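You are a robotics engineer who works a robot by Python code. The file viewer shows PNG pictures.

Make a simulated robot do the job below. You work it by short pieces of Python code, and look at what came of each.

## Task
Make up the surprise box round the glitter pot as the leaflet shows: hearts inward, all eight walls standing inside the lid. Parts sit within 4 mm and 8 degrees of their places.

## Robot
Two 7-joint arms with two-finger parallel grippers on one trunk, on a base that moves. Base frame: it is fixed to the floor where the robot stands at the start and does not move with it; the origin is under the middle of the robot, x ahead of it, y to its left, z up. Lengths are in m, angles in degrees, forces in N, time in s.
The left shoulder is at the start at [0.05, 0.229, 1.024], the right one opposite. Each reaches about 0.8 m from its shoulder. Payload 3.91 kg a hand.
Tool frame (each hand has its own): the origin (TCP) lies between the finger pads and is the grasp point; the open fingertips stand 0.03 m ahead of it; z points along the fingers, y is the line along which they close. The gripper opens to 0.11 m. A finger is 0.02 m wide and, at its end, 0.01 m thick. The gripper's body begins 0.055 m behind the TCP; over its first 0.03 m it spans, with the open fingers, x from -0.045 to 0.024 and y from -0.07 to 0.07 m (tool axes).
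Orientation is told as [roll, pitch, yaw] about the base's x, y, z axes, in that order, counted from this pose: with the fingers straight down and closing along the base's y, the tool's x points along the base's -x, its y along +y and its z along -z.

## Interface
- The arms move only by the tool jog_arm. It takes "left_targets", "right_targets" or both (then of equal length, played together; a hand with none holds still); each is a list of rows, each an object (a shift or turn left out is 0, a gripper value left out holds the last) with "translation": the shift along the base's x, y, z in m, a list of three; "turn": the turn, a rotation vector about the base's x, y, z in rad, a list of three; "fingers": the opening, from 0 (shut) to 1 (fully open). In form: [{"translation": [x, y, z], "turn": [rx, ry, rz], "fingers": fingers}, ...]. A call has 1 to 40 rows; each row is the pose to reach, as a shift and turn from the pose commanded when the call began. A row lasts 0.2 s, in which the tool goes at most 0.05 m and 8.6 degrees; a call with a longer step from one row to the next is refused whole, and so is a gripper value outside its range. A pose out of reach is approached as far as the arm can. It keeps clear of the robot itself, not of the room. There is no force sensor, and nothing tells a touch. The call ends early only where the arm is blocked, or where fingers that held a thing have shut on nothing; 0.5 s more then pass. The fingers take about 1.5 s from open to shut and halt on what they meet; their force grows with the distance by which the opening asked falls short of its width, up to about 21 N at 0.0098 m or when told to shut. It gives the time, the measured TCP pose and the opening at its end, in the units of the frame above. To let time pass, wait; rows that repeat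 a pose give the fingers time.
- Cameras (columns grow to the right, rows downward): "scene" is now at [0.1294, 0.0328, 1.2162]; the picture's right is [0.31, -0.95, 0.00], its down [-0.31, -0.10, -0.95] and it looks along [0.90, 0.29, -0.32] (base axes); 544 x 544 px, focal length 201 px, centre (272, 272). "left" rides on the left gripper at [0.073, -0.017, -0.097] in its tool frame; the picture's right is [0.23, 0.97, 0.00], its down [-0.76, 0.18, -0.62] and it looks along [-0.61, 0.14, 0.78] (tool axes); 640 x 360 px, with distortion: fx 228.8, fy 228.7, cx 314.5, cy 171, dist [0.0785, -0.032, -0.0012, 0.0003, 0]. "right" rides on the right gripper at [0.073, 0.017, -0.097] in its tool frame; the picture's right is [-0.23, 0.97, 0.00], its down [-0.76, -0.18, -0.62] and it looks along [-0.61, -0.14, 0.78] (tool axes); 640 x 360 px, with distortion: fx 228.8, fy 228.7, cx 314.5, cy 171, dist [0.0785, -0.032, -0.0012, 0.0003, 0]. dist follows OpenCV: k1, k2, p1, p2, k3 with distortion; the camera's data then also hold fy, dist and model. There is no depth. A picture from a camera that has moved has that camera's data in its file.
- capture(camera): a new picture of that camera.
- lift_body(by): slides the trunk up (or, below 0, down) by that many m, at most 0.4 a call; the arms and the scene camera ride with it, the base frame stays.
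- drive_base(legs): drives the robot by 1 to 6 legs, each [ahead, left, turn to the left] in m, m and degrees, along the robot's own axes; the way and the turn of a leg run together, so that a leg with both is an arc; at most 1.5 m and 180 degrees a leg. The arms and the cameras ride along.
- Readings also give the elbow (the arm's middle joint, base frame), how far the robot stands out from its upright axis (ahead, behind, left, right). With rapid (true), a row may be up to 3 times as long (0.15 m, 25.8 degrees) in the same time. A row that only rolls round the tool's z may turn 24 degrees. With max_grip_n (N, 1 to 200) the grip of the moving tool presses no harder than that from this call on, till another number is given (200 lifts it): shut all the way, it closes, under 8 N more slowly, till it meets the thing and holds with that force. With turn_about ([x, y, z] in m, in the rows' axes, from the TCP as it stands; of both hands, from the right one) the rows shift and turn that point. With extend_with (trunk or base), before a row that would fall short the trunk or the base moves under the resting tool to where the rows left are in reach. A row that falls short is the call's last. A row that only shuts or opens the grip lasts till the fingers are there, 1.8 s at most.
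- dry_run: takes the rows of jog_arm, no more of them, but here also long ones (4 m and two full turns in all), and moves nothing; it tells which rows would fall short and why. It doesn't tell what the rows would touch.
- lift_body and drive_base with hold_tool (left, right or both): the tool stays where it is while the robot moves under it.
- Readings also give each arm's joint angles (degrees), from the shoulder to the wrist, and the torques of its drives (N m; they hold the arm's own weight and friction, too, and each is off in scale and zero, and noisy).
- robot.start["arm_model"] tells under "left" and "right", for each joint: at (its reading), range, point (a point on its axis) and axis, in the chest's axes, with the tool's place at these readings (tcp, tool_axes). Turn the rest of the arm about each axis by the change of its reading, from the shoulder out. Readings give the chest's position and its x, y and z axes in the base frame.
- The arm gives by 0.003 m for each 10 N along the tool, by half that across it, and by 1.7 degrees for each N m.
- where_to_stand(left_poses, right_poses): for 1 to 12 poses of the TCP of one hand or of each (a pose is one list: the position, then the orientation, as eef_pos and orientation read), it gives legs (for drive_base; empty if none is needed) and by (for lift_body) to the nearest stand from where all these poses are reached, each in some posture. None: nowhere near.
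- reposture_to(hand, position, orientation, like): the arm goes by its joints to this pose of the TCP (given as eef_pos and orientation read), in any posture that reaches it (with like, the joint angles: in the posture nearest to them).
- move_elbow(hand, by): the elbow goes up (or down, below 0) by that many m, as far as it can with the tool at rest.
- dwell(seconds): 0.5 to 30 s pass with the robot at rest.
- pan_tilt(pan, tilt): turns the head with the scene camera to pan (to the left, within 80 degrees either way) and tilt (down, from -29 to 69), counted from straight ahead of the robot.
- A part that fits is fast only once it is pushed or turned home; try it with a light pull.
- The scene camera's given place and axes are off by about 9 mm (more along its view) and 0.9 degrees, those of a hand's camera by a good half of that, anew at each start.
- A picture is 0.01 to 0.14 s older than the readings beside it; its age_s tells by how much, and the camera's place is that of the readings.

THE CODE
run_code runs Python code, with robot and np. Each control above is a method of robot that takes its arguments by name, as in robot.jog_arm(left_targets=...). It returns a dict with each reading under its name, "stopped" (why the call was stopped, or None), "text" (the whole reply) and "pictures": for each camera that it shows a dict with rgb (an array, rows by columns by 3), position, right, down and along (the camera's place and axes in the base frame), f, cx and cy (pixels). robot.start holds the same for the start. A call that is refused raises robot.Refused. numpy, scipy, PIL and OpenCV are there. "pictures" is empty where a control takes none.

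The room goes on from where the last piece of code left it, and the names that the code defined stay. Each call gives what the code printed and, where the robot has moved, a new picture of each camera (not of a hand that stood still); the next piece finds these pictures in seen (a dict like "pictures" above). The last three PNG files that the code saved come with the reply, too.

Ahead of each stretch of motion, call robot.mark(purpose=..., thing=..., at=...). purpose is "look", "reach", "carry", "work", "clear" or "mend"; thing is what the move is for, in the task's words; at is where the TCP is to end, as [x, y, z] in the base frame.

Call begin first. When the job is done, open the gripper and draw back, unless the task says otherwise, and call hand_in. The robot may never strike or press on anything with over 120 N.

Request:
begin()

```text
The code runs in /workdir/runs/start0.
time_s: 0.0
left_eef_pos: [0.2781, 0.3104, 1.1934]
left_orientation: [0.0, -0.1, -0.1]
left_grip_width: 0.11
left_joint angles: [3.4, 132.0, 39.1, 97.3, -36.5, 115.1, -145.4]
left_joint torques: [4.33, 6.16, 3.5, -3.61, 0.03, 0.1, -0.07]
left_elbow: [0.053, 0.4509, 1.2422]
right_eef_pos: [0.3495, 0.0412, 1.1826]
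right_orientation: [0.0, 0.0, 0.0]
right_grip_width: 0.11
right_joint angles: [131.9, 1.2, -78.0, 66.0, -53.3, 115.2, -102.1]
right_joint torques: [9.93, 3.85, 4.62, -1.6, 0.06, -0.13, 0.21]
right_elbow: [0.2768, -0.2168, 1.2353]
trunk travel left (down, up): [-0.244, 0.259]
robot x, y, heading: [0.0009, 0.0015, -0.1]
stands out: [0.395, 0.295, 0.525, 0.295]
chest position: [0.0004, -0.0005, 1.0234]
chest axes: [[1.0, 0.0, 0.0], [0.0, 1.0, 0.0], [0.0, 0.0, 1.0]]
head pan, tilt: [18.1, 18.7]
at 0 s; pictures: scene, right, left
```

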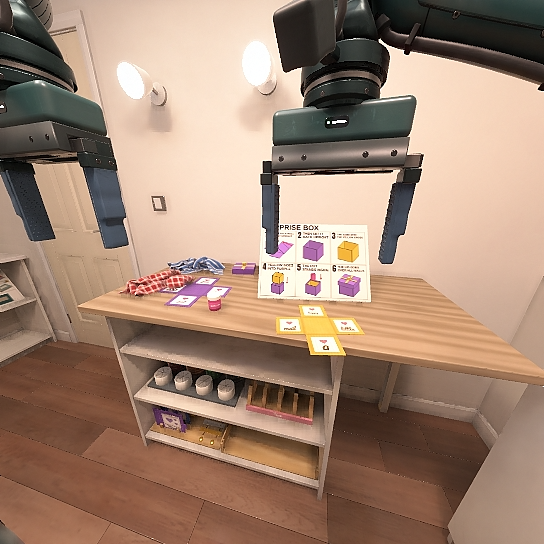

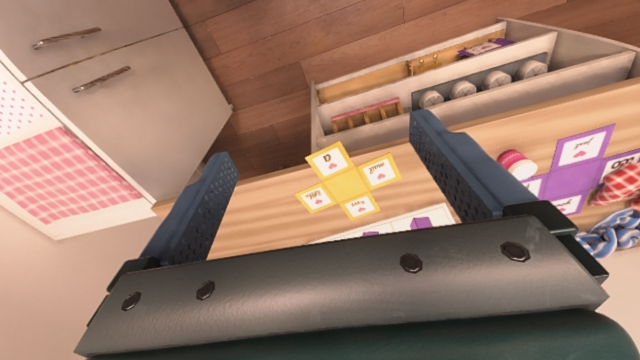

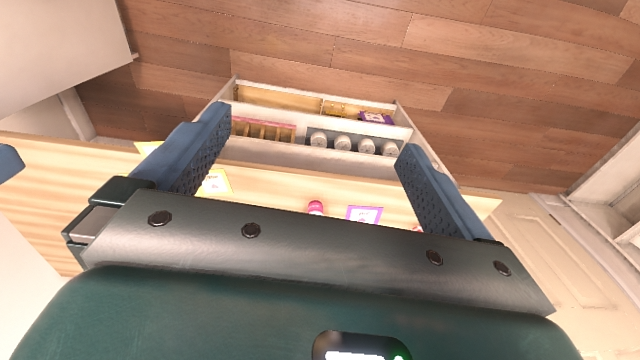

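```python
from PIL import Image
import cv2, json
print(robot.start.keys())
P=robot.start['pictures']
for k,v in P.items():
    print(k,{a:b for a,b in v.items() if a!='rgb'})
def crop(img,box,s=4,name='c.png'):
    im=Image.fromarray(np.asarray(img).astype(np.uint8)).crop(box)
    im=im.resize((int(im.width*s),int(im.height*s)),Image.LANCZOS); im.save(name)
crop(P['scene']['rgb'],(240,210,390,370),7,'a.png')
crop(P['scene']['rgb'],(100,230,280,340),6,'b.png')
crop(P['right']['rgb'],(280,80,640,280),3,'c.png')
print(robot.start['arm_model'])
```

```text
dict_keys(['stopped', 'text', 'time_s', 'left_eef_pos', 'left_orientation', 'left_grip_width', 'left_joint angles', 'left_joint torques', 'left_elbow', 'right_eef_pos', 'right_orientation', 'right_grip_width', 'right_joint angles', 'right_joint torques', 'right_elbow', 'trunk travel left (down, up)', 'robot x, y, heading', 'stands out', 'chest position', 'chest axes', 'head pan, tilt', 'pictures', 'arm_model'])
scene {'position': array([0.1294, 0.0328, 1.2162]), 'right': array([ 0.3109, -0.9504,  0.    ]), 'down': array([-0.3054, -0.0999, -0.947 ]), 'along': array([ 0.9   ,  0.2944, -0.3214]), 'f': 200.7, 'cx': 272.0, 'cy': 272.0, 'age_s': 0.042}
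right {'position': array([0.2771, 0.0587, 1.2793]), 'right': array([0.2263, 0.974 , 0.0015]), 'down': array([ 0.7624, -0.178 ,  0.6222]), 'along': array([ 0.6063, -0.1397, -0.7828]), 'f': 228.8, 'cx': 314.5, 'cy': 171.0, 'fy': 228.7, 'dist': array([ 0.0785, -0.032 , -0.0012,  0.0003,  0.    ]), 'model': 'radial', 'age_s': 0.039}
left {'position': array([0.2061, 0.2924, 1.292 ]), 'right': array([-0.2259,  0.9741, -0.0012]), 'down': array([0.7619, 0.1774, 0.6229]), 'along': array([ 0.6071,  0.1398, -0.7823]), 'f': 228.8, 'cx': 314.5, 'cy': 171.0, 'fy': 228.7, 'dist': array([ 0.0785, -0.032 , -0.0012,  0.0003,  0.    ]), 'model': 'radial', 'age_s': 0.025}
{'left': {'at': [3.37, 131.98, 39.15, 97.32, -36.53, 115.09, -145.41], 'range': [[-66.0, 170.0], [-23.0, 147.0], [-147.0, 147.0], [2.0, 144.0], [-164.0, 164.0], [-115.0, 115.0], [-172.0, 172.0]], 'point': [[0.05, 0.1646, 0.0], [0.05, 0.229, 0.0], [0.0463, 0.2981, 0.0621], [0.0528, 0.451, 0.2173], [0.1255, 0.4154, 0.2726], [0.2775, 0.3106, 0.3593], [0.2776, 0.3106, 0.3043]], 'axis': [[0.0, -1.0, 0.0], [0.9983, 0.0, 0.0587], [0.0393, -0.7434, -0.6677], [0.6641, 0.5187, -0.5385], [-0.7455, 0.5135, -0.4249], [0.5671, 0.8237, 0.0004], [-0.001, 0.0002, 1.0]], 'slides': [False, False, False, False, False, False, False], 'tcp': [0.2777, 0.3106, 0.1693], 'tool_axes': [[-1.0, -0.0009, -0.001], [-0.0009, 1.0, -0.0002], [0.001, -0.0002, -1.0]]}, 'right': {'at': [131.87, 1.25, -78.02, 66.04, -53.28, 115.16, -102.13], 'range': [[-66.0, 170.0], [-23.0, 147.0], [-147.0, 147.0], [2.0, 144.0], [-164.0, 164.0], [-115.0, 115.0], [-172.0, 172.0]], 'point': [[0.05, -0.1646, 0.0], [0.05, -0.229, 0.0], [0.1192, -0.231, 0.0621], [0.2783, -0.2162, 0.2102], [0.3112, -0.1396, 0.2619], [0.35, 0.0409, 0.3486], [0.35, 0.0409, 0.2936]], 'axis': [[0.0, -1.0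, 0.0], [0.6674, 0.0, -0.7447], [0.7445, -0.0217, 0.6673], [-0.6562, -0.2076, 0.7254], [0.1902, 0.8849, 0.4252], [-0.9777, 0.2101, 0.0], [0.0001, 0.0, -1.0]], 'slides': [False, False, False, False, False, False, False], 'tcp': [0.35, 0.0409, 0.1586], 'tool_axes': [[-1.0, 0.0, -0.0001], [0.0, 1.0, 0.0], [0.0001, 0.0, -1.0]]}}
at 0 s; pictures: a.png, b.png, c.png
```

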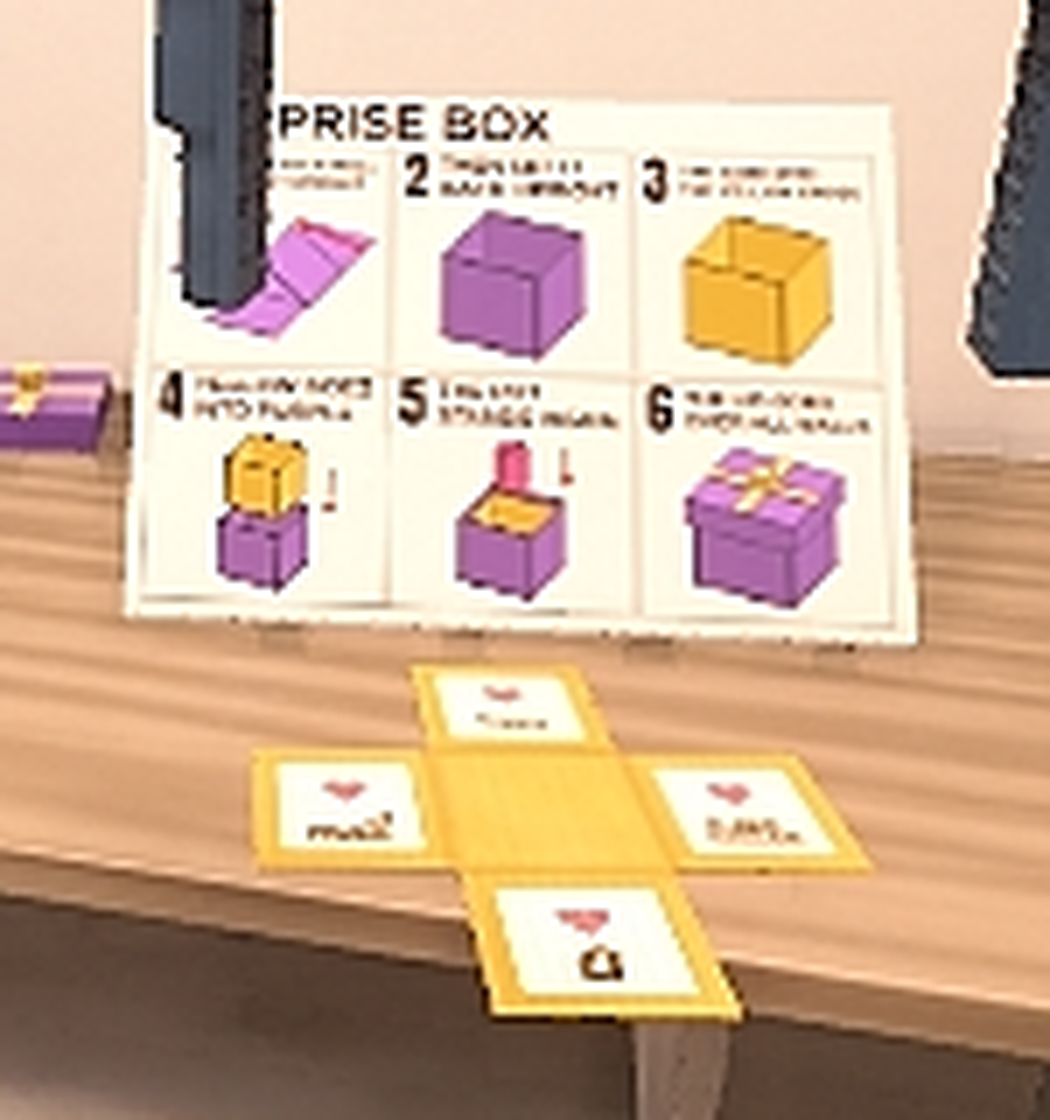

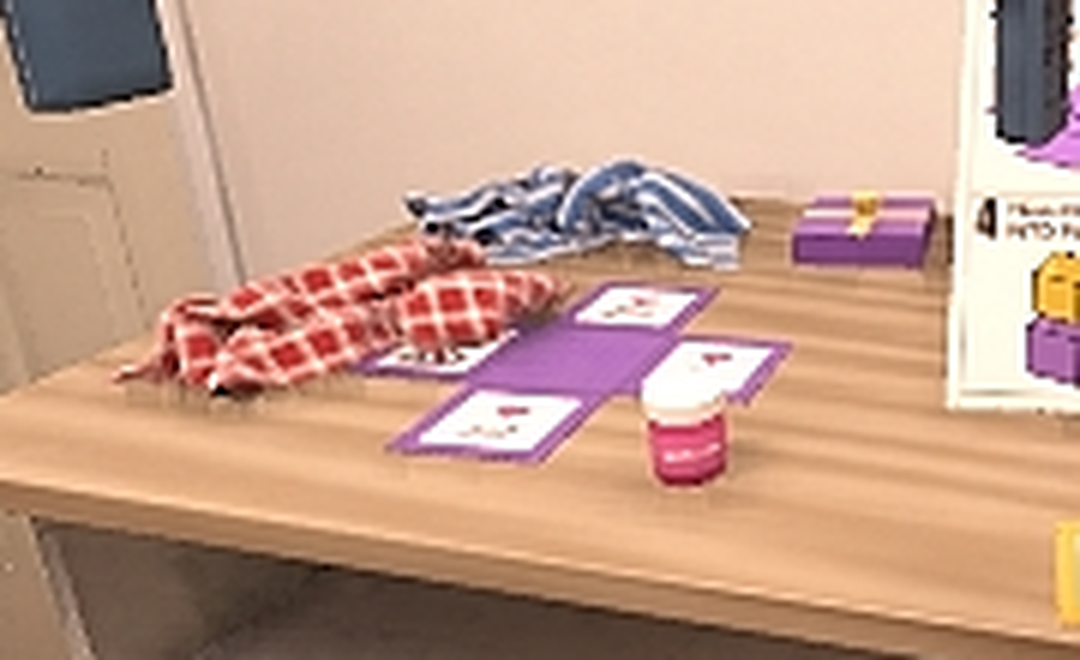

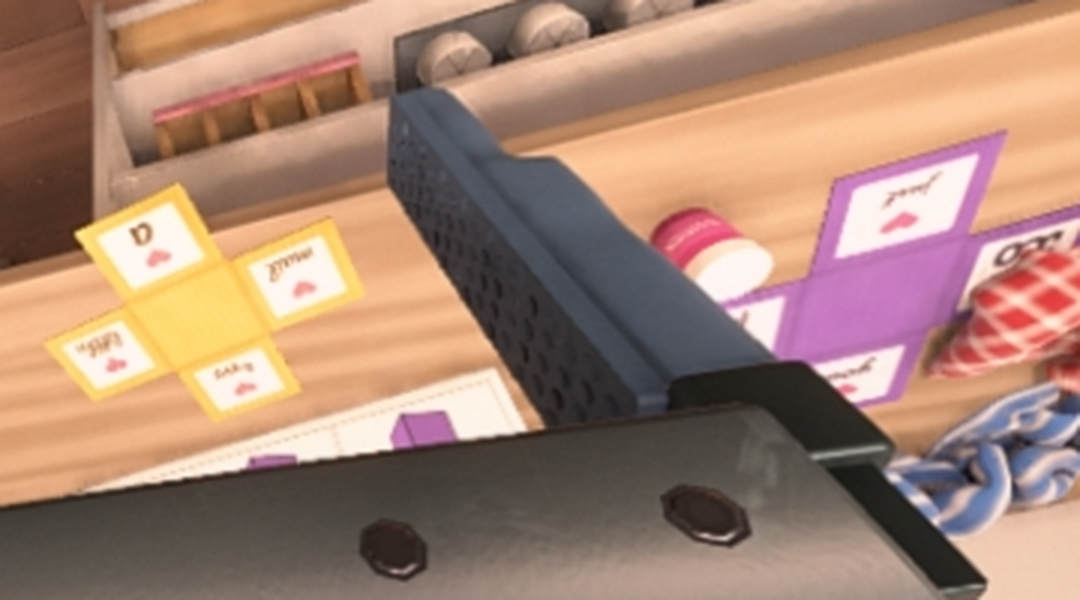

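```python
def ray(c,u,v):
    if 'dist' in c:
        K=np.array([[c['f'],0,c['cx']],[0,c['fy'],c['cy']],[0,0,1]])
        p=cv2.undistortPointsIter(np.array([[[u,v]]],float),K,np.array(c['dist']),None,None,(3,100,1e-9))[0,0]
    else: p=np.array([(u-c['cx'])/c['f'],(v-c['cy'])/c['f']])
    d=np.array(c['along'])+p[0]*np.array(c['right'])+p[1]*np.array(c['down'])
    return np.array(c['position']),d/np.linalg.norm(d)
def onz(c,u,v,z):
    o,d=ray(c,u,v); return o+d*(z-o[2])/d[2]
def tri(*obs):
    A=np.zeros((3,3));b=np.zeros(3);R=[]
    for c,u,v in obs:
        o,d=ray(c,u,v);M=np.eye(3)-np.outer(d,d);A+=M;b+=M@o;R.append((o,M))
    p=np.linalg.solve(A,b);return p,[round(float(np.linalg.norm(M@(p-o))),4) for o,M in R]
def proj(c,p):
    p=np.atleast_2d(p)-np.array(c['position'])
    q=np.stack([p@c['right'],p@c['down'],p@c['along']],1)
    x=q[:,0]/q[:,2];y=q[:,1]/q[:,2]
    if 'dist' in c:
        k1,k2,p1,p2,k3=c['dist'];r2=x*x+y*y;g=1+k1*r2+k2*r2*r2
        x,y=x*g+2*p1*x*y+p2*(r2+2*x*x),y*g+p1*(r2+2*y*y)+2*p2*x*y
    return np.stack([c['f']*x+c['cx'],c.get('fy',c['f'])*y+c['cy']],1)
np.set_printoptions(precision=4,suppress=True)
S,Rr,L=P['scene'],P['right'],P['left']
sa=lambda x,y:(240+x/7,210+y/7); sb=lambda x,y:(100+x/6,230+y/6); rc=lambda x,y:(280+x/3,80+y/3)
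for a,b in [(sa(492,1017),rc(180,183)),(sa(742,1020),rc(76,232)),(sa(256,868),rc(331,216)),(sa(253,748),rc(364,296)),(sa(873,870),rc(44,343)),(sa(411,665),rc(300,391)),(sb(388,449),rc(1006,130)),(sb(544,463),rc(833,178))]:
    print(tri((S,*a),(Rr,*b)))
```

```text
(array([0.5191, 0.0606, 0.8836]), [0.0058, 0.0058])
(array([ 0.5399, -0.0169,  0.8865]), [0.0048, 0.0048])
(array([0.5663, 0.1564, 0.8872]), [0.0062, 0.0062])
(array([0.6369, 0.1774, 0.8947]), [0.0079, 0.0079])
(array([ 0.6311, -0.0652,  0.8933]), [0.0057, 0.0057])
(array([0.7234, 0.1259, 0.9   ]), [0.0078, 0.0078])
(array([0.5953, 0.5555, 0.8899]), [0.0103, 0.0103])
(array([0.6063, 0.4602, 0.8925]), [0.009, 0.009])
at 0 s; pictures: none, as the robot has not moved
```

```python
def plan(c,x0,x1,y0,y1,z,res=0.001,name='p.png',grid=0.05,ret=False):
    xs=np.arange(x1,x0,-res);ys=np.arange(y1,y0,-res)
    X,Y=np.meshgrid(xs,ys,indexing='ij')
    pts=np.stack([X.ravel(),Y.ravel(),np.full(X.size,z)],1)
    uv=proj(c,pts).astype(np.float32)
    q=(pts-c['position']); dd=q@c['along']; rr=np.hypot(q@c['right'],q@c['down'])/np.maximum(dd,1e-6)
    uv[(dd<=0)|(rr>1.95)]=-10
    uv=uv.reshape(*X.shape,2)
    im=cv2.remap(np.ascontiguousarray(c['rgb']).astype(np.uint8),uv[...,0],uv[...,1],cv2.INTER_CUBIC)
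    if grid:
        ov=im.copy()
        for x in np.arange(np.ceil(x0/grid)*grid,x1,grid):
            r=int(round((x1-x)/res));cv2.line(ov,(0,r),(im.shape[1],r),(0,255,255),1)
        for y in np.arange(np.ceil(y0/grid)*grid,y1,grid):
            r=int(round((y1-y)/res));cv2.line(ov,(r,0),(r,im.shape[0]),(0,255,255),1)
        im=cv2.addWeighted(ov,0.3,im,0.7,0)
        for x in np.arange(np.ceil(x0/grid)*grid,x1,grid):
            r=int(round((x1-x)/res));cv2.putText(im,'%.2f'%x,(0,r-2),0,0.4,(0,0,255),1)
        for y in np.arange(np.ceil(y0/grid)*grid,y1,grid):
            r=int(round((y1-y)/res));cv2.putText(im,'%.2f'%y,(r+2,12),0,0.4,(0,0,255),1)
    if name: Image.fromarray(im).save(name)
    if ret: return im
plan(S,0.4,1.15,-0.4,0.95,0.885,0.001,'a.png')
plan(Rr,0.4,1.15,-0.4,0.95,0.885,0.001,'b.png')
plan(L,0.4,1.15,-0.4,0.95,0.885,0.001,'c.png')
```

```text
at 0 s; pictures: a.png, b.png, c.png
```

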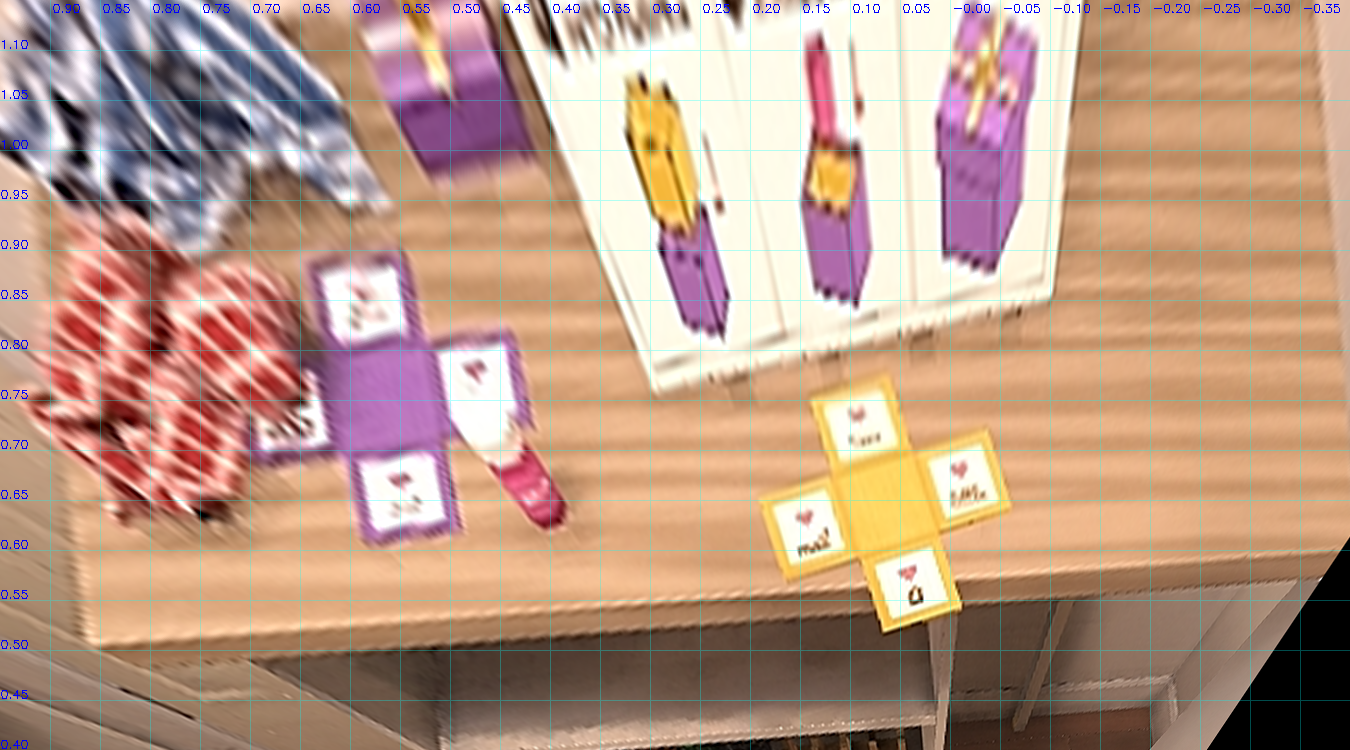

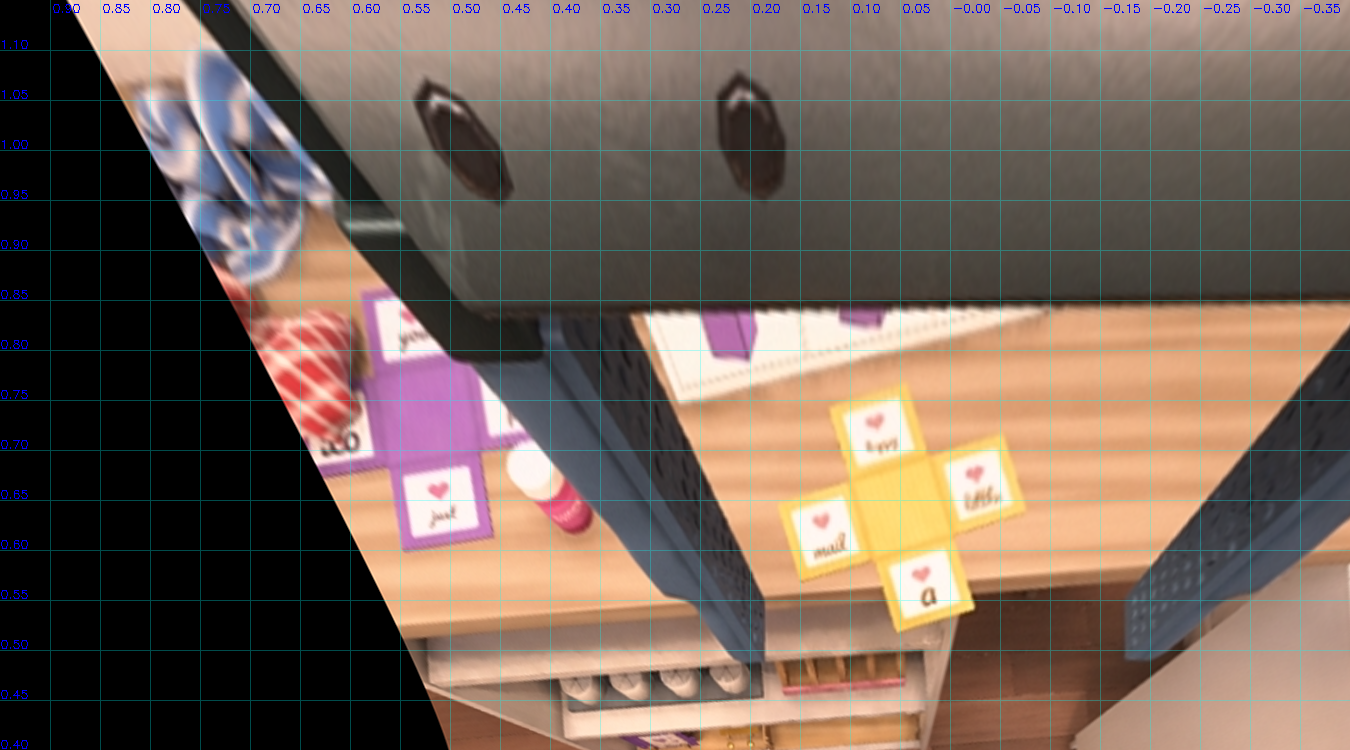

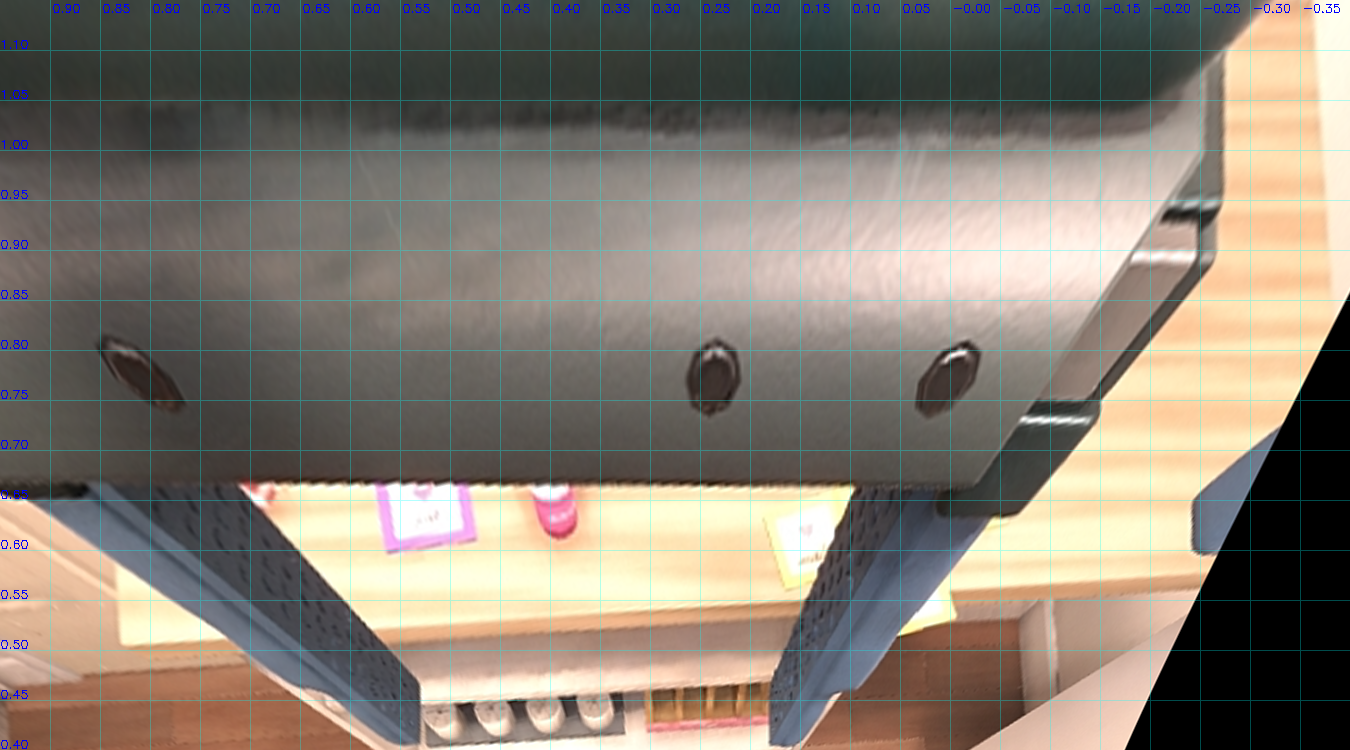

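```python
def headcam(pan,tilt,pos):
    p,t=np.radians([pan,tilt])
    al=np.array([np.cos(p)*np.cos(t),np.sin(p)*np.cos(t),-np.sin(t)]);ri=np.array([np.sin(p),-np.cos(p),0])
    return dict(position=np.array(pos),along=al,right=ri,down=np.cross(al,ri),f=200.7,cx=272,cy=272)
LF=np.array([[0.75,0.28,0.885],[0.84,-0.1,0.885],[0.93,-0.08,1.14],[0.84,0.30,1.14]])
print(proj(S,LF))
best=[]
for pan in range(-40,0,2):
    for tilt in range(-29,69,2):
        c=headcam(pan,tilt,[0.03+0.1*np.cos(np.radians(pan)),0.1*np.sin(np.radians(pan)),1.2])
        uv=proj(c,LF)
        if uv.min()>12 and uv.max()<532: best.append((cv2.contourArea(uv.astype(np.float32)),pan,tilt))
best.sort(reverse=True);print(best[:5])
b=[x for x in best if x[2]>15][0]
robot.mark(purpose='look',thing='leaflet',at=list(robot.start['right_eef_pos']))
r=robot.pan_tilt(pan=b[1],tilt=b[2]);print(r['text'])
S2=robot.capture(camera='scene')['pictures']['scene']
crop(S2['rgb'],(0,0,272,272),4,'a.png')
```

```text
[[260.5759 299.046 ]
 [370.5593 303.2015]
 [372.4065 226.5851]
 [263.0766 225.6419]]
[(22352.0163002403, -14, 55), (21523.50671453822, -12, 55), (21350.876940248127, -16, 53), (20934.429223201878, -14, -21), (20806.962063337327, -10, 55)]
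time_s: 1.4
left_eef_pos: [0.2781, 0.3104, 1.1934]
left_orientation: [0.0, -0.1, 0.0]
left_grip_width: 0.11
left_joint angles: [3.4, 132.0, 39.1, 97.3, -36.5, 115.1, -145.4]
left_joint torques: [4.39, 6.25, 3.55, -3.7, 0.06, 0.1, -0.07]
left_elbow: [0.053, 0.4509, 1.2422]
right_eef_pos: [0.3495, 0.0413, 1.1826]
right_orientation: [0.0, 0.0, 0.0]
right_grip_width: 0.11
right_joint angles: [131.9, 1.2, -78.0, 66.0, -53.3, 115.2, -102.1]
right_joint torques: [10.28, 3.51, 4.49, -1.64, 0.06, -0.16, 0.16]
right_elbow: [0.2768, -0.2168, 1.2353]
trunk travel left (down, up): [-0.244, 0.259]
robot x, y, heading: [0.0009, 0.0015, -0.1]
stands out: [0.395, 0.295, 0.525, 0.295]
chest position: [0.0004, -0.0005, 1.0234]
chest axes: [[1.0, 0.0, 0.0], [0.0, 1.0, 0.0], [0.0, 0.0, 1.0]]
head pan, tilt: [-13.9, 54.9]
at 1 s; pictures: scene, a.png
```

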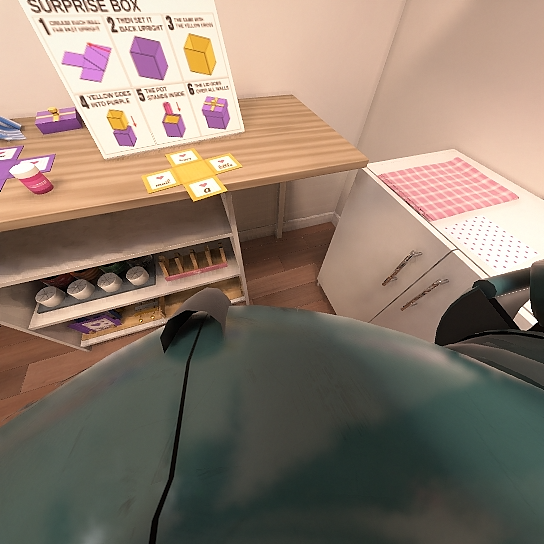

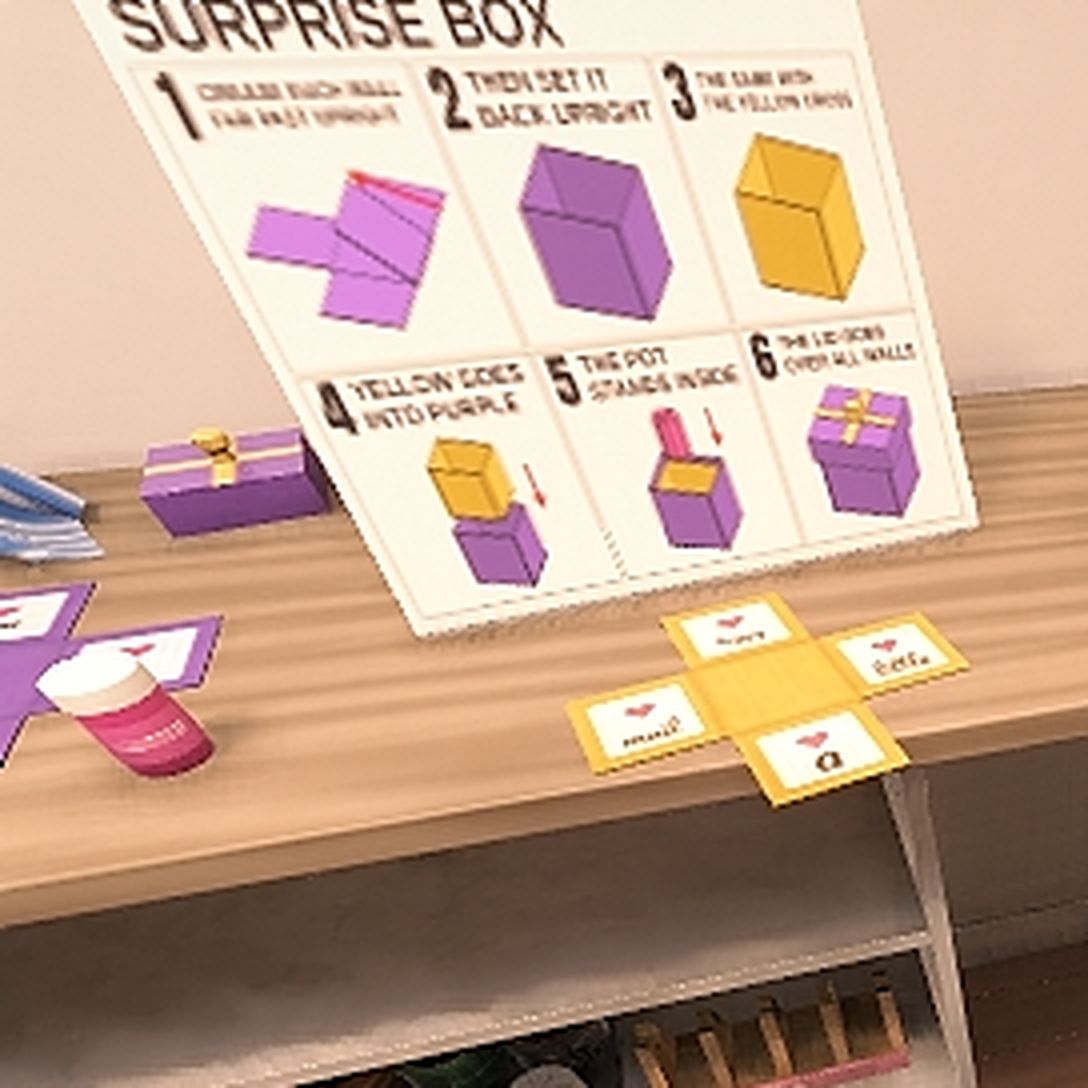

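```python
from scipy.spatial.transform import Rotation as Rot
def avgcap(cam,n=6):
    cs=[robot.capture(camera=cam)['pictures'][cam] for _ in range(n)]
    c=dict(cs[-1]);c['rgb']=np.mean([np.asarray(k['rgb'],float) for k in cs],0).round().astype(np.uint8);return c
S2=avgcap('scene',4)
src=np.float32([[130/4,62/4],[855/4,52/4],[958/4,508/4],[438/4,612/4]]);dst=np.float32([[30,60],[1170,60],[1170,860],[30,860]])
Image.fromarray(cv2.warpPerspective(S2['rgb'],cv2.getPerspectiveTransform(src,dst),(1200,900),flags=cv2.INTER_LANCZOS4)).save('a.png')
print({a:b for a,b in S2.items() if a!='rgb'})
print('cabinet',onz(S2,317,279,0.03),onz(S2,336,318,0.03),'table corner',onz(S2,368,160,0.885))
AM=robot.start['arm_model']
def rod(a,t):
    K=np.array([[0,-a[2],a[1]],[a[2],0,-a[0]],[-a[1],a[0],0]]);return np.eye(3)+np.sin(t)*K+(1-np.cos(t))*K@K
def fk(h,q):
    m=AM[h];R=np.eye(3);t=np.zeros(3);ax=[];pt=[]
    for i in range(7):
        a=np.array(m['axis'][i]);a=a/np.linalg.norm(a);p=np.array(m['point'][i])
        ax.append(R@a);pt.append(R@p+t)
        Ri=rod(a,np.radians(q[i]-m['at'][i]));t=R@(p-Ri@p)+t;R=R@Ri
    return R@np.array(m['tcp'])+t,R@np.array(m['tool_axes']).T,np.array(ax),np.array(pt)
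def ik(h,p,R,q0,it=60,null=0.15):
    rg=np.array(AM[h]['range']);mid=rg.mean(1);hw=(rg[:,1]-rg[:,0])/2;q=np.array(q0,float)
    for k in range(it):
        pp,RR,ax,pt=fk(h,q)
        e=np.r_[p-pp,0.3*Rot.from_matrix(R@RR.T).as_rotvec()]
        J=np.r_[np.cross(ax,pp-pt).T,0.3*ax.T]
        Ji=J.T@np.linalg.inv(J@J.T+1e-4*np.eye(6))
        s=(q-mid)/hw
        dq=Ji@e+(np.eye(7)-Ji@J)@(-null*s**5*2)*(k<it-5)
        dq*=min(1,0.3/max(1e-9,abs(dq).max()))
        q=np.clip(q+np.degrees(dq),rg[:,0],rg[:,1])
    pp,RR,ax,pt=fk(h,q)
    e=np.r_[p-pp,0.3*Rot.from_matrix(R@RR.T).as_rotvec()]
    return q,np.linalg.norm(e),np.minimum(q-rg[:,0],rg[:,1]-q).min(),pt
Rz=lambda d:rod([0,0,1],np.radians(d))
R0=np.diag([-1.,1,-1])
def foldR(th,sx,yaw=0):
    t=np.radians(th);z=np.array([np.cos(t),0,-np.sin(t)]);x=np.array([0,sx,0.]);return Rz(yaw)@np.c_[x,np.cross(z,x),z]
import time
t0=time.time();res=[]
for hd in [0,25,50]:
  for du in [-0.34,-0.42]:
    for dv in [0.2,0,-0.15,-0.3]:
      for cz in [1.03,1.2]:
        q=np.array([40,50,-20,80,0,40,0.]);mm=999;qs=[]
        for th in [90,135,90,45,0]:
            R=foldR(th,1);p=np.array([0.01,0,0.885])-0.10*R[:,2]
            Rc=Rz(hd);pc=Rc.T@(p-[du,dv,cz])
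            q,e,m,pt=ik('right',pc,Rc.T@R,q,30)
            rg=np.array(AM['right']['range']);m=np.minimum(q-rg[:,0],rg[:,1]-q)[:6].min()
            mm=min(mm,m if e<0.003 else -e*1000);qs.append(q.round())
        res.append((round(mm,1),hd,du,dv,cz,qs[1],qs[-1]))
res.sort(key=lambda x:-x[0])
for x in res[:25]:print(x)
print(time.time()-t0)
```

```text
{'position': array([ 0.1064, -0.0191,  1.1558]), 'right': array([-0.2405, -0.9706,  0.    ]), 'down': array([-0.7945,  0.1969, -0.5745]), 'along': array([ 0.5576, -0.1382, -0.8185]), 'f': 200.7, 'cx': 272.0, 'cy': 272.0, 'age_s': 0.033}
cabinet [ 0.7454 -0.4876  0.03  ] [ 0.4604 -0.4961  0.03  ] table corner [ 0.5882 -0.4065  0.885 ]
(np.float64(0.0), 50, -0.42, -0.15, 1.03, array([ 104.,   56., -100.,   77.,  -39.,  106.,  -12.]), array([ 120.,  -23., -139.,  128.,  -86.,  115.,   98.]))
(np.float64(-10.6), 50, -0.42, -0.3, 1.03, array([  99.,   23., -100.,   34.,  -38.,  112.,  -19.]), array([ 114.,  -23., -139.,   96., -102.,  115.,   68.]))
(np.float64(-32.3), 50, -0.42, -0.3, 1.2, array([ 80.,  20., -92.,  28., -51., 103., -31.]), array([  78.,  -23., -147.,   71., -122.,  115.,   68.]))
(np.float64(-61.3), 25, -0.42, -0.15, 1.03, array([ 100.,    5., -106.,   29.,  -35.,  115.,  -31.]), array([ 117.,  -23., -130.,  114., -110.,  115.,   77.]))
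(np.float64(-63.8), 25, -0.42, 0, 1.03, array([ 107.,   36., -109.,   67.,  -36.,  112.,  -30.]), array([ 117.,  -23., -138.,  142.,  -99.,  115.,  109.]))
(np.float64(-76.9), 50, -0.34, -0.15, 1.03, array([100.,  60., -92.,  96., -39.,  97.,   1.]), array([ 118.,  -23., -128.,  122.,  -74.,  115.,  102.]))
(np.float64(-82.7), 25, -0.42, -0.15, 1.2, array([ 81.,   1., -97.,  21., -54., 111., -42.]), array([  77.,  -23., -147.,   90., -134.,  115.,   75.]))
(np.float64(-89.4), 50, -0.34, -0.3, 1.03, array([ 99.,  31., -95.,  63., -38.,  98.,  -4.]), array([ 113.,  -23., -133.,   91.,  -94.,  115.,   71.]))
(np.float64(-90.1), 0, -0.42, 0, 1.03, array([ 100.,  -12., -102.,   19.,  -47.,  115.,  -49.]), array([ 119.,  -23., -132.,  132., -130.,  115.,   82.]))
(np.float64(-93.1), 50, -0.42, -0.15, 1.2, array([ 78.,  55., -92.,  74., -52.,  94., -24.]), array([  83.,  -23., -147.,  103., -102.,  115.,  102.]))
(np.float64(-95.0), 50, -0.34, -0.3, 1.2, array([ 79.,  30., -91.,  60., -51.,  89., -14.]), array([  72.,  -23., -145.,   66., -120.,  115.,   68.]))
(np.float64(-110.5), 25, -0.42, -0.3, 1.03, array([ 96.,  -9., -84.,  21., -51., 110., -22.]), array([  99.,  -23., -124.,   78., -136.,  115.,   44.]))
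(np.float64(-113.4), 50, -0.34, -0.15, 1.2, array([ 74.,  59., -87.,  94., -54.,  85., -11.]), array([  77.,  -23., -147.,   97.,  -93.,  115.,  106.]))
(np.float64(-118.2), 0, -0.42, -0.15, 1.03, array([ 99., -15., -90.,  22., -48., 110., -33.]), array([ 106.,  -23., -121.,  104., -140.,  115.,   54.]))
(np.float64(-125.3), 50, -0.34, 0, 1.03, array([ 85.,  87., -74., 113., -40., 107.,  -2.]), array([  92.,  -23., -131.,  142.,  -52.,  115.,  149.]))
(np.float64(-137.3), 50, -0.42, 0, 1.03, array([ 95.,  81., -84.,  94., -44., 115., -13.]), array([ 103.,  -23., -144.,  144.,  -73.,  115.,  139.]))
(np.float64(-139.9), 25, -0.42, -0.3, 1.2, array([ 81., -10., -82.,  19., -65., 106., -31.]), array([  59.,  -23., -133.,   51., -164.,  115.,   39.]))
(np.float64(-145.6), 25, -0.34, -0.15, 1.03, array([ 102.,   17., -100.,   65.,  -33.,  102.,  -14.]), array([ 120.,  -23., -121.,  114.,  -96.,  115.,   86.]))
(np.float64(-146.1), 50, -0.34, 0, 1.2, array([ 28.,  83., -45., 111., -58.,  90., -19.]), array([  64.,  -23., -147.,  114.,  -80.,  115.,  138.]))
(np.float64(-154.6), 50, -0.42, 0, 1.2, array([ 50.,  78., -63.,  91., -59., 100., -28.]), array([  72.,  -21., -147.,  122.,  -92.,  115.,  134.]))
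(np.float64(-158.0), 25, -0.42, 0, 1.2, array([  85.,   35., -104.,   64.,  -51.,  101.,  -38.]), array([  79.,  -23., -147.,  115., -116.,  115.,  108.]))
(np.float64(-162.5), 25, -0.34, 0, 1.03, array([ 106.,   45., -102.,   91.,  -36.,  103.,  -15.]), array([ 111.,  -23., -125.,  138.,  -77.,  115.,  122.]))
(np.float64(-171.0), 25, -0.34, -0.15, 1.2, array([ 82.,  16., -98.,  62., -50.,  94., -22.]), array([  70.,  -23., -147.,   90., -124.,  115.,   84.]))
(np.float64(-171.2), 0, -0.34, 0, 1.03, array([ 105.,    2., -107.,   56.,  -31.,  113.,  -33.]), array([ 122.,  -23., -121.,  136., -106.,  115.,  101.]))
(np.float64(-179.3), 0, -0.42, 0.2, 1.03, array([ 107.,   12., -128.,   36.,  -37.,  115.,  -68.]), array([ 116.,  -17., -147.,  144., -152.,  115.,  103.]))
1.6269822120666504
at 1 s; pictures: a.png
```

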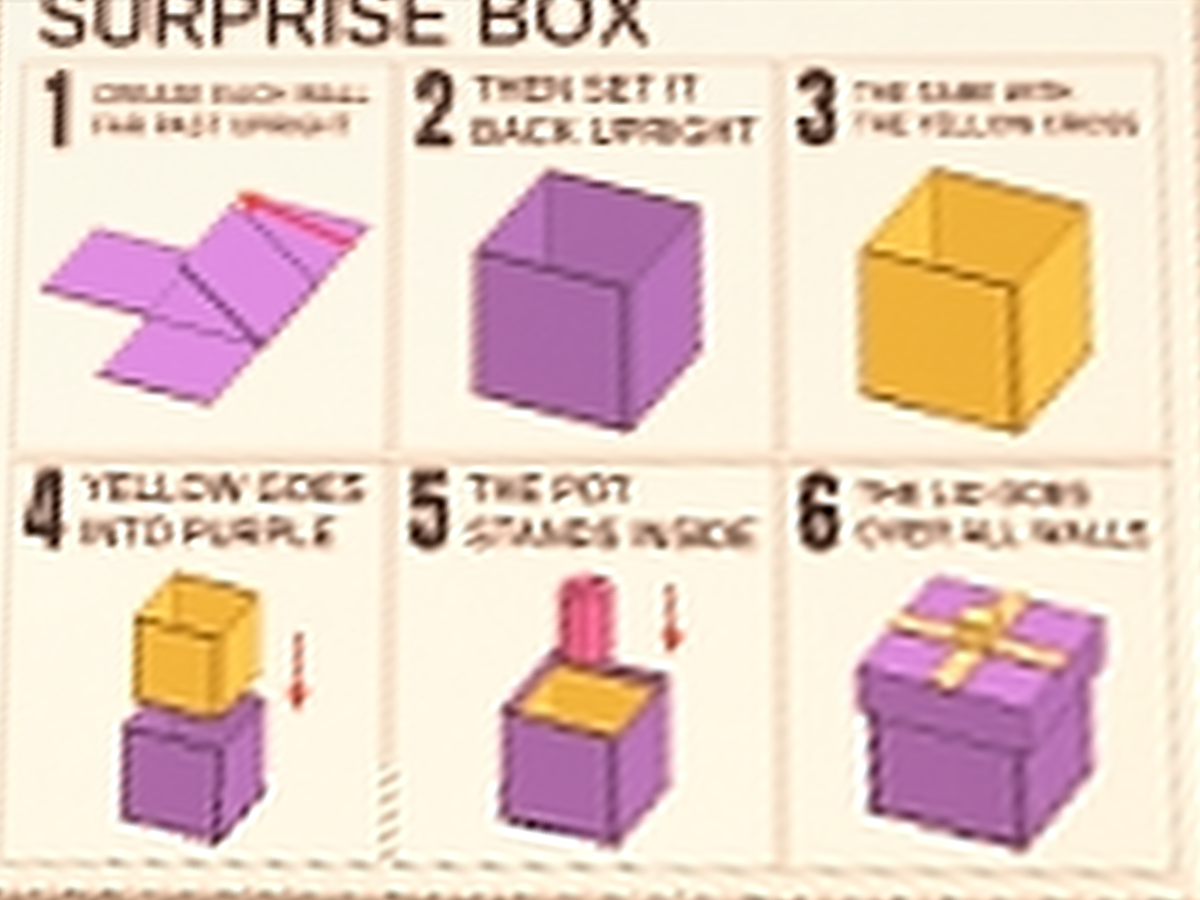

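```python
rg=np.array(AM['right']['range'])
t0=time.time();res=[]
for hd in [-30,0,30,60,90]:
  for du in [-0.34,-0.42,-0.5]:
    for dv in [0.6,0.5,0.4,0.3,0.2,0.1,0,-0.1,-0.2,-0.3]:
      for cz in [1.03,1.13,1.23]:
        Rc=Rz(hd);sh=np.array([du,dv,cz])+Rc@[0.05,-0.229,0]
        ds=[np.linalg.norm(np.array([0.01,0,0.885])-0.29*foldR(th,1)[:,2]-sh) for th in (0,45,90,135)]
        if max(ds)>0.6 or min(ds)<0.22: continue
        q=np.array([40,50,-20,80,0,40,0.]);mm=999;qs=[]
        for th in [0,30,60,90,112,135]:
            R=foldR(th,1);p=np.array([0.01,0,0.885])-0.10*R[:,2]
            pc=Rc.T@(p-[du,dv,cz])
            q,e,m,pt=ik('right',pc,Rc.T@R,q,50 if th==0 else 25)
            m=np.minimum(q-rg[:,0],rg[:,1]-q)[:6].min()
            mm=min(mm,m if e<0.003 else -e*1000);qs.append(q.round())
        res.append((round(float(mm),1),hd,du,dv,cz,qs[0],qs[3],qs[-1]))
res.sort(key=lambda x:-x[0])
for x in res[:40]:print(*x)
print(time.time()-t0)
```

```text
4.4 90 -0.5 -0.3 1.23 [-13.  -4.   2.  99.  86.  87.   4.] [  89.   -5.   99.  111.   95.   82. -106.] [ 92.  42. 127.  53.  65. 106. -87.]
3.0 0 -0.34 0.4 1.23 [-60.  31.  11. 109.  34.  38.  88.] [ 16.  82. -23. 118.  81. -88. 120.] [  84.   46. -109.   59.  108. -112.  102.]
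2.8 90 -0.5 -0.3 1.13 [-12.  -4.   1. 118.  87.  87. -16.] [ 106.   -6.   95.  111.   76.   81. -103.] [118.  42. 124.  60.  46. 106. -83.]
2.5 90 -0.5 -0.3 1.03 [ -4.  -4.  -0. 131.  87.  87. -37.] [120.  -7.  90. 105.  60.  86. -97.] [134.  40. 119.  59.  37. 113. -75.]
1.4 90 -0.42 -0.3 1.23 [-12. -10.  -7.  97.  79.  96.   4.] [  84.  -22.   96.  123.   99.   87. -102.] [102.  30. 127.  79.  62.  96. -95.]
0.0 90 -0.42 -0.3 1.03 [ -4.  -9. -15. 128.  74.  96. -36.] [115. -22.  85. 117.  63.  92. -97.] [137.  24. 117.  84.  40. 104. -81.]
0.0 90 -0.42 -0.3 1.13 [-12.  -9. -11. 115.  77.  96. -15.] [ 102.  -22.   92.  124.   79.   86. -101.] [123.  28. 122.  84.  48.  97. -89.]
-50.8 60 -0.5 -0.1 1.23 [-28.   4. -20. 109.  83.  80.   8.] [  67.  -23.   77.  121.  107.  101. -118.] [  93.   15.  125.   64.   61.  104. -101.]
-52.1 60 -0.5 -0.2 1.23 [-11.  -2. -24.  96.  84.  83.   3.] [ 54. -23.  56. 107. 117. 111. -94.] [ 87.  12. 122.  45.  74. 111. -83.]
-75.1 90 -0.34 -0.3 1.13 [-10. -15. -21. 109.  68. 104. -14.] [ 71. -23.  60. 134.  89. 115. -97.] [124.  15. 123. 103.  54.  92. -93.]
-83.7 90 -0.34 -0.3 1.23 [-11. -16. -15.  90.  74. 104.   6.] [ 48. -23.  60. 134. 114. 115. -86.] [ 104.   17.  128.   97.   68.   91. -100.]
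-85.7 60 -0.42 -0.3 1.23 [  5. -13. -34.  73.  82.  96.   5.] [ 42. -23.  28.  99. 132. 115. -65.] [ 89.  -3. 123.  49.  81. 108. -73.]
-86.2 60 -0.5 -0.2 1.13 [-10.  -2. -26. 114.  85.  84. -16.] [  77.  -23.   66.  108.   96.  110. -102.] [103.  11. 127.  53.  60. 114. -83.]
-94.9 60 -0.5 -0.2 1.03 [ -2.  -4. -28. 127.  87.  86. -37.] [ 108.  -23.   86.  102.   72.  100. -100.] [117.  13. 133.  52.  47. 115. -75.]
-95.8 90 -0.34 -0.3 1.03 [ -3. -15. -27. 121.  63. 104. -35.] [  89.  -23.   57.  126.   70.  115. -100.] [138.  11. 118. 102.  45. 100. -84.]
-108.8 90 -0.34 0.4 1.23 [-66. -14. -12.  39.  90. 108. 122.] [ -64.   55. -118.   87.  105.   95.  152.] [ -54.   54. -132.   48.   69.   95.  172.]
-115.7 30 -0.5 0.3 1.23 [-55.   4.  24. 112.  39.  28.  77.] [ -37.   66.   42.  111.   73. -100.  124.] [ -66.  129.   15.   44.  150. -101.   88.]
-126.2 60 -0.42 -0.1 1.23 [-32.  -1. -30. 107.  74.  88.  10.] [  39.  -23.   48.  136.  116.  115. -109.] [  99.    3.  127.   88.   61.   96. -109.]
-129.3 60 -0.42 -0.2 1.23 [-14.  -7. -32.  94.  76.  91.   5.] [ 37. -23.  34. 120. 122. 115. -86.] [ 96.  -2. 128.  74.  69. 101. -93.]
-130.7 60 -0.5 0.3 1.23 [-66. -20.  42. 102.  31.  43.  99.] [ -57.   23.   87.  113.   65. -110.  102.] [ -65.   66.   55.   55.   92. -115.   94.]
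-144.9 90 -0.34 0.3 1.23 [-66.  -3. -30.  76.  95. 115.  94.] [ -55.   71. -121.  112.  101.   91.  142.] [ -34.   76. -134.   78.   53.   81.  172.]
-156.1 90 -0.34 0.2 1.23 [-66.  -2. -30.  93.  86. 115.  73.] [ -46.   90. -122.  132.   99.   81.  137.] [-51.  96. -99.  97.  40.  68. 172.]
-161.8 90 -0.42 0.3 1.23 [-66.   9. -28.  84. 103. 115.  93.] [ -53.   79. -122.  104.   98.   87.  157.] [ -38.   72. -136.   58.   58.   95.  172.]
-169.8 30 -0.5 0 1.13 [-22.  13. -35. 127.  93.  67. -13.] [  61.  -23.   41.  110.  103.  115. -119.] [ 99.  -3. 129.  41.  54. 115. -90.]
-176.3 60 -0.42 -0.3 1.13 [  5. -13. -36.  92.  81.  96. -14.] [ 61. -23.  37. 102. 108. 115. -79.] [104.  -4. 129.  57.  70. 111. -72.]
-181.7 60 -0.42 -0.2 1.13 [-14.  -7. -36. 112.  75.  91. -14.] [  59.  -23.   40.  122.   96.  115. -101.] [112.  -2. 130.  79.  57. 104. -90.]
-182.6 60 -0.42 -0.2 1.03 [ -6. -10. -41. 125.  74.  92. -35.] [  80.  -23.   47.  117.   77.  115. -108.] [125.  -1. 132.  79.  48. 111. -83.]
-184.5 30 -0.42 0.4 1.23 [-61.  -4.  40. 102.   6.  40. 118.] [ -50.   46.   66.  116.   68. -107.  104.] [-60. 110.   7.  61. 132. -96.  88.]
-188.9 30 -0.5 0 1.03 [-16.   8. -37. 142. 101.  70. -38.] [  83.  -23.   52.  107.   84.  115. -125.] [110.   0. 137.  39.  44. 115. -84.]
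-199.2 30 -0.42 0 1.23 [-28.  12. -43. 109.  76.  75.  10.] [  28.  -23.   19.  125.  123.  115. -107.] [  95.  -17.  129.   69.   59.  102. -102.]
-203.0 60 -0.34 0.3 1.13 [-66.  42. -45. 119.  74. 115.  56.] [ -47.  136. -121.  136.   70.   68.  145.] [-66. 137. -85. 106.  40.  79. 172.]
-204.0 60 -0.34 -0.2 1.23 [-17. -14. -39.  88.  70.  99.   7.] [ 24. -23.  14. 130. 120. 115. -78.] [102. -13. 134.  92.  70.  94. -97.]
-209.0 90 -0.42 0.2 1.23 [-66.  10. -26. 100.  96. 115.  74.] [ -42.  100. -122.  123.   92.   73.  154.] [ -47.   94. -103.   79.   38.   81.  172.]
-212.8 60 -0.42 -0.3 1.03 [ 12. -15. -39. 104.  81.  97. -32.] [ 82. -23.  50. 100.  88. 115. -86.] [116.  -2. 134.  56.  61. 115. -65.]
-224.6 60 -0.34 0.3 1.23 [-66.  28. -37.  96.  85. 115.  70.] [ -32.  127. -111.  136.   88.   47.  136.] [-66. 132. -68. 102.  43.  67. 172.]
-235.1 60 -0.34 -0.3 1.23 [  3. -20. -40.  66.  79. 104.   8.] [ 31. -23.  12. 108. 134. 115. -56.] [ 97. -16. 131.  72.  78. 100. -79.]
-260.4 90 -0.34 0.2 1.13 [-66.   8. -44. 117.  70. 115.  59.] [ -56.   90. -134.  133.   83.   98.  137.] [ -64.  103. -103.  103.   41.   81.  172.]
-271.4 30 -0.42 -0.1 1.23 [-16.  -1. -49.  95.  77.  79.   5.] [ 28. -23.   6. 110. 135. 115. -82.] [ 90. -21. 125.  51.  70. 108. -85.]
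-277.1 60 -0.34 -0.3 1.13 [  3. -20. -44.  86.  75. 103. -12.] [ 51. -23.  19. 112. 100. 115. -78.] [112. -15. 136.  78.  67. 103. -76.]
-284.7 60 -0.34 -0.2 1.03 [-11. -16. -53. 118.  63.  99. -33.] [  70.  -23.   23.  123.   60.  115. -114.] [134. -12. 137.  97.  49. 104. -84.]
3.984865188598633
at 1 s; pictures: none, as the robot has not moved
```

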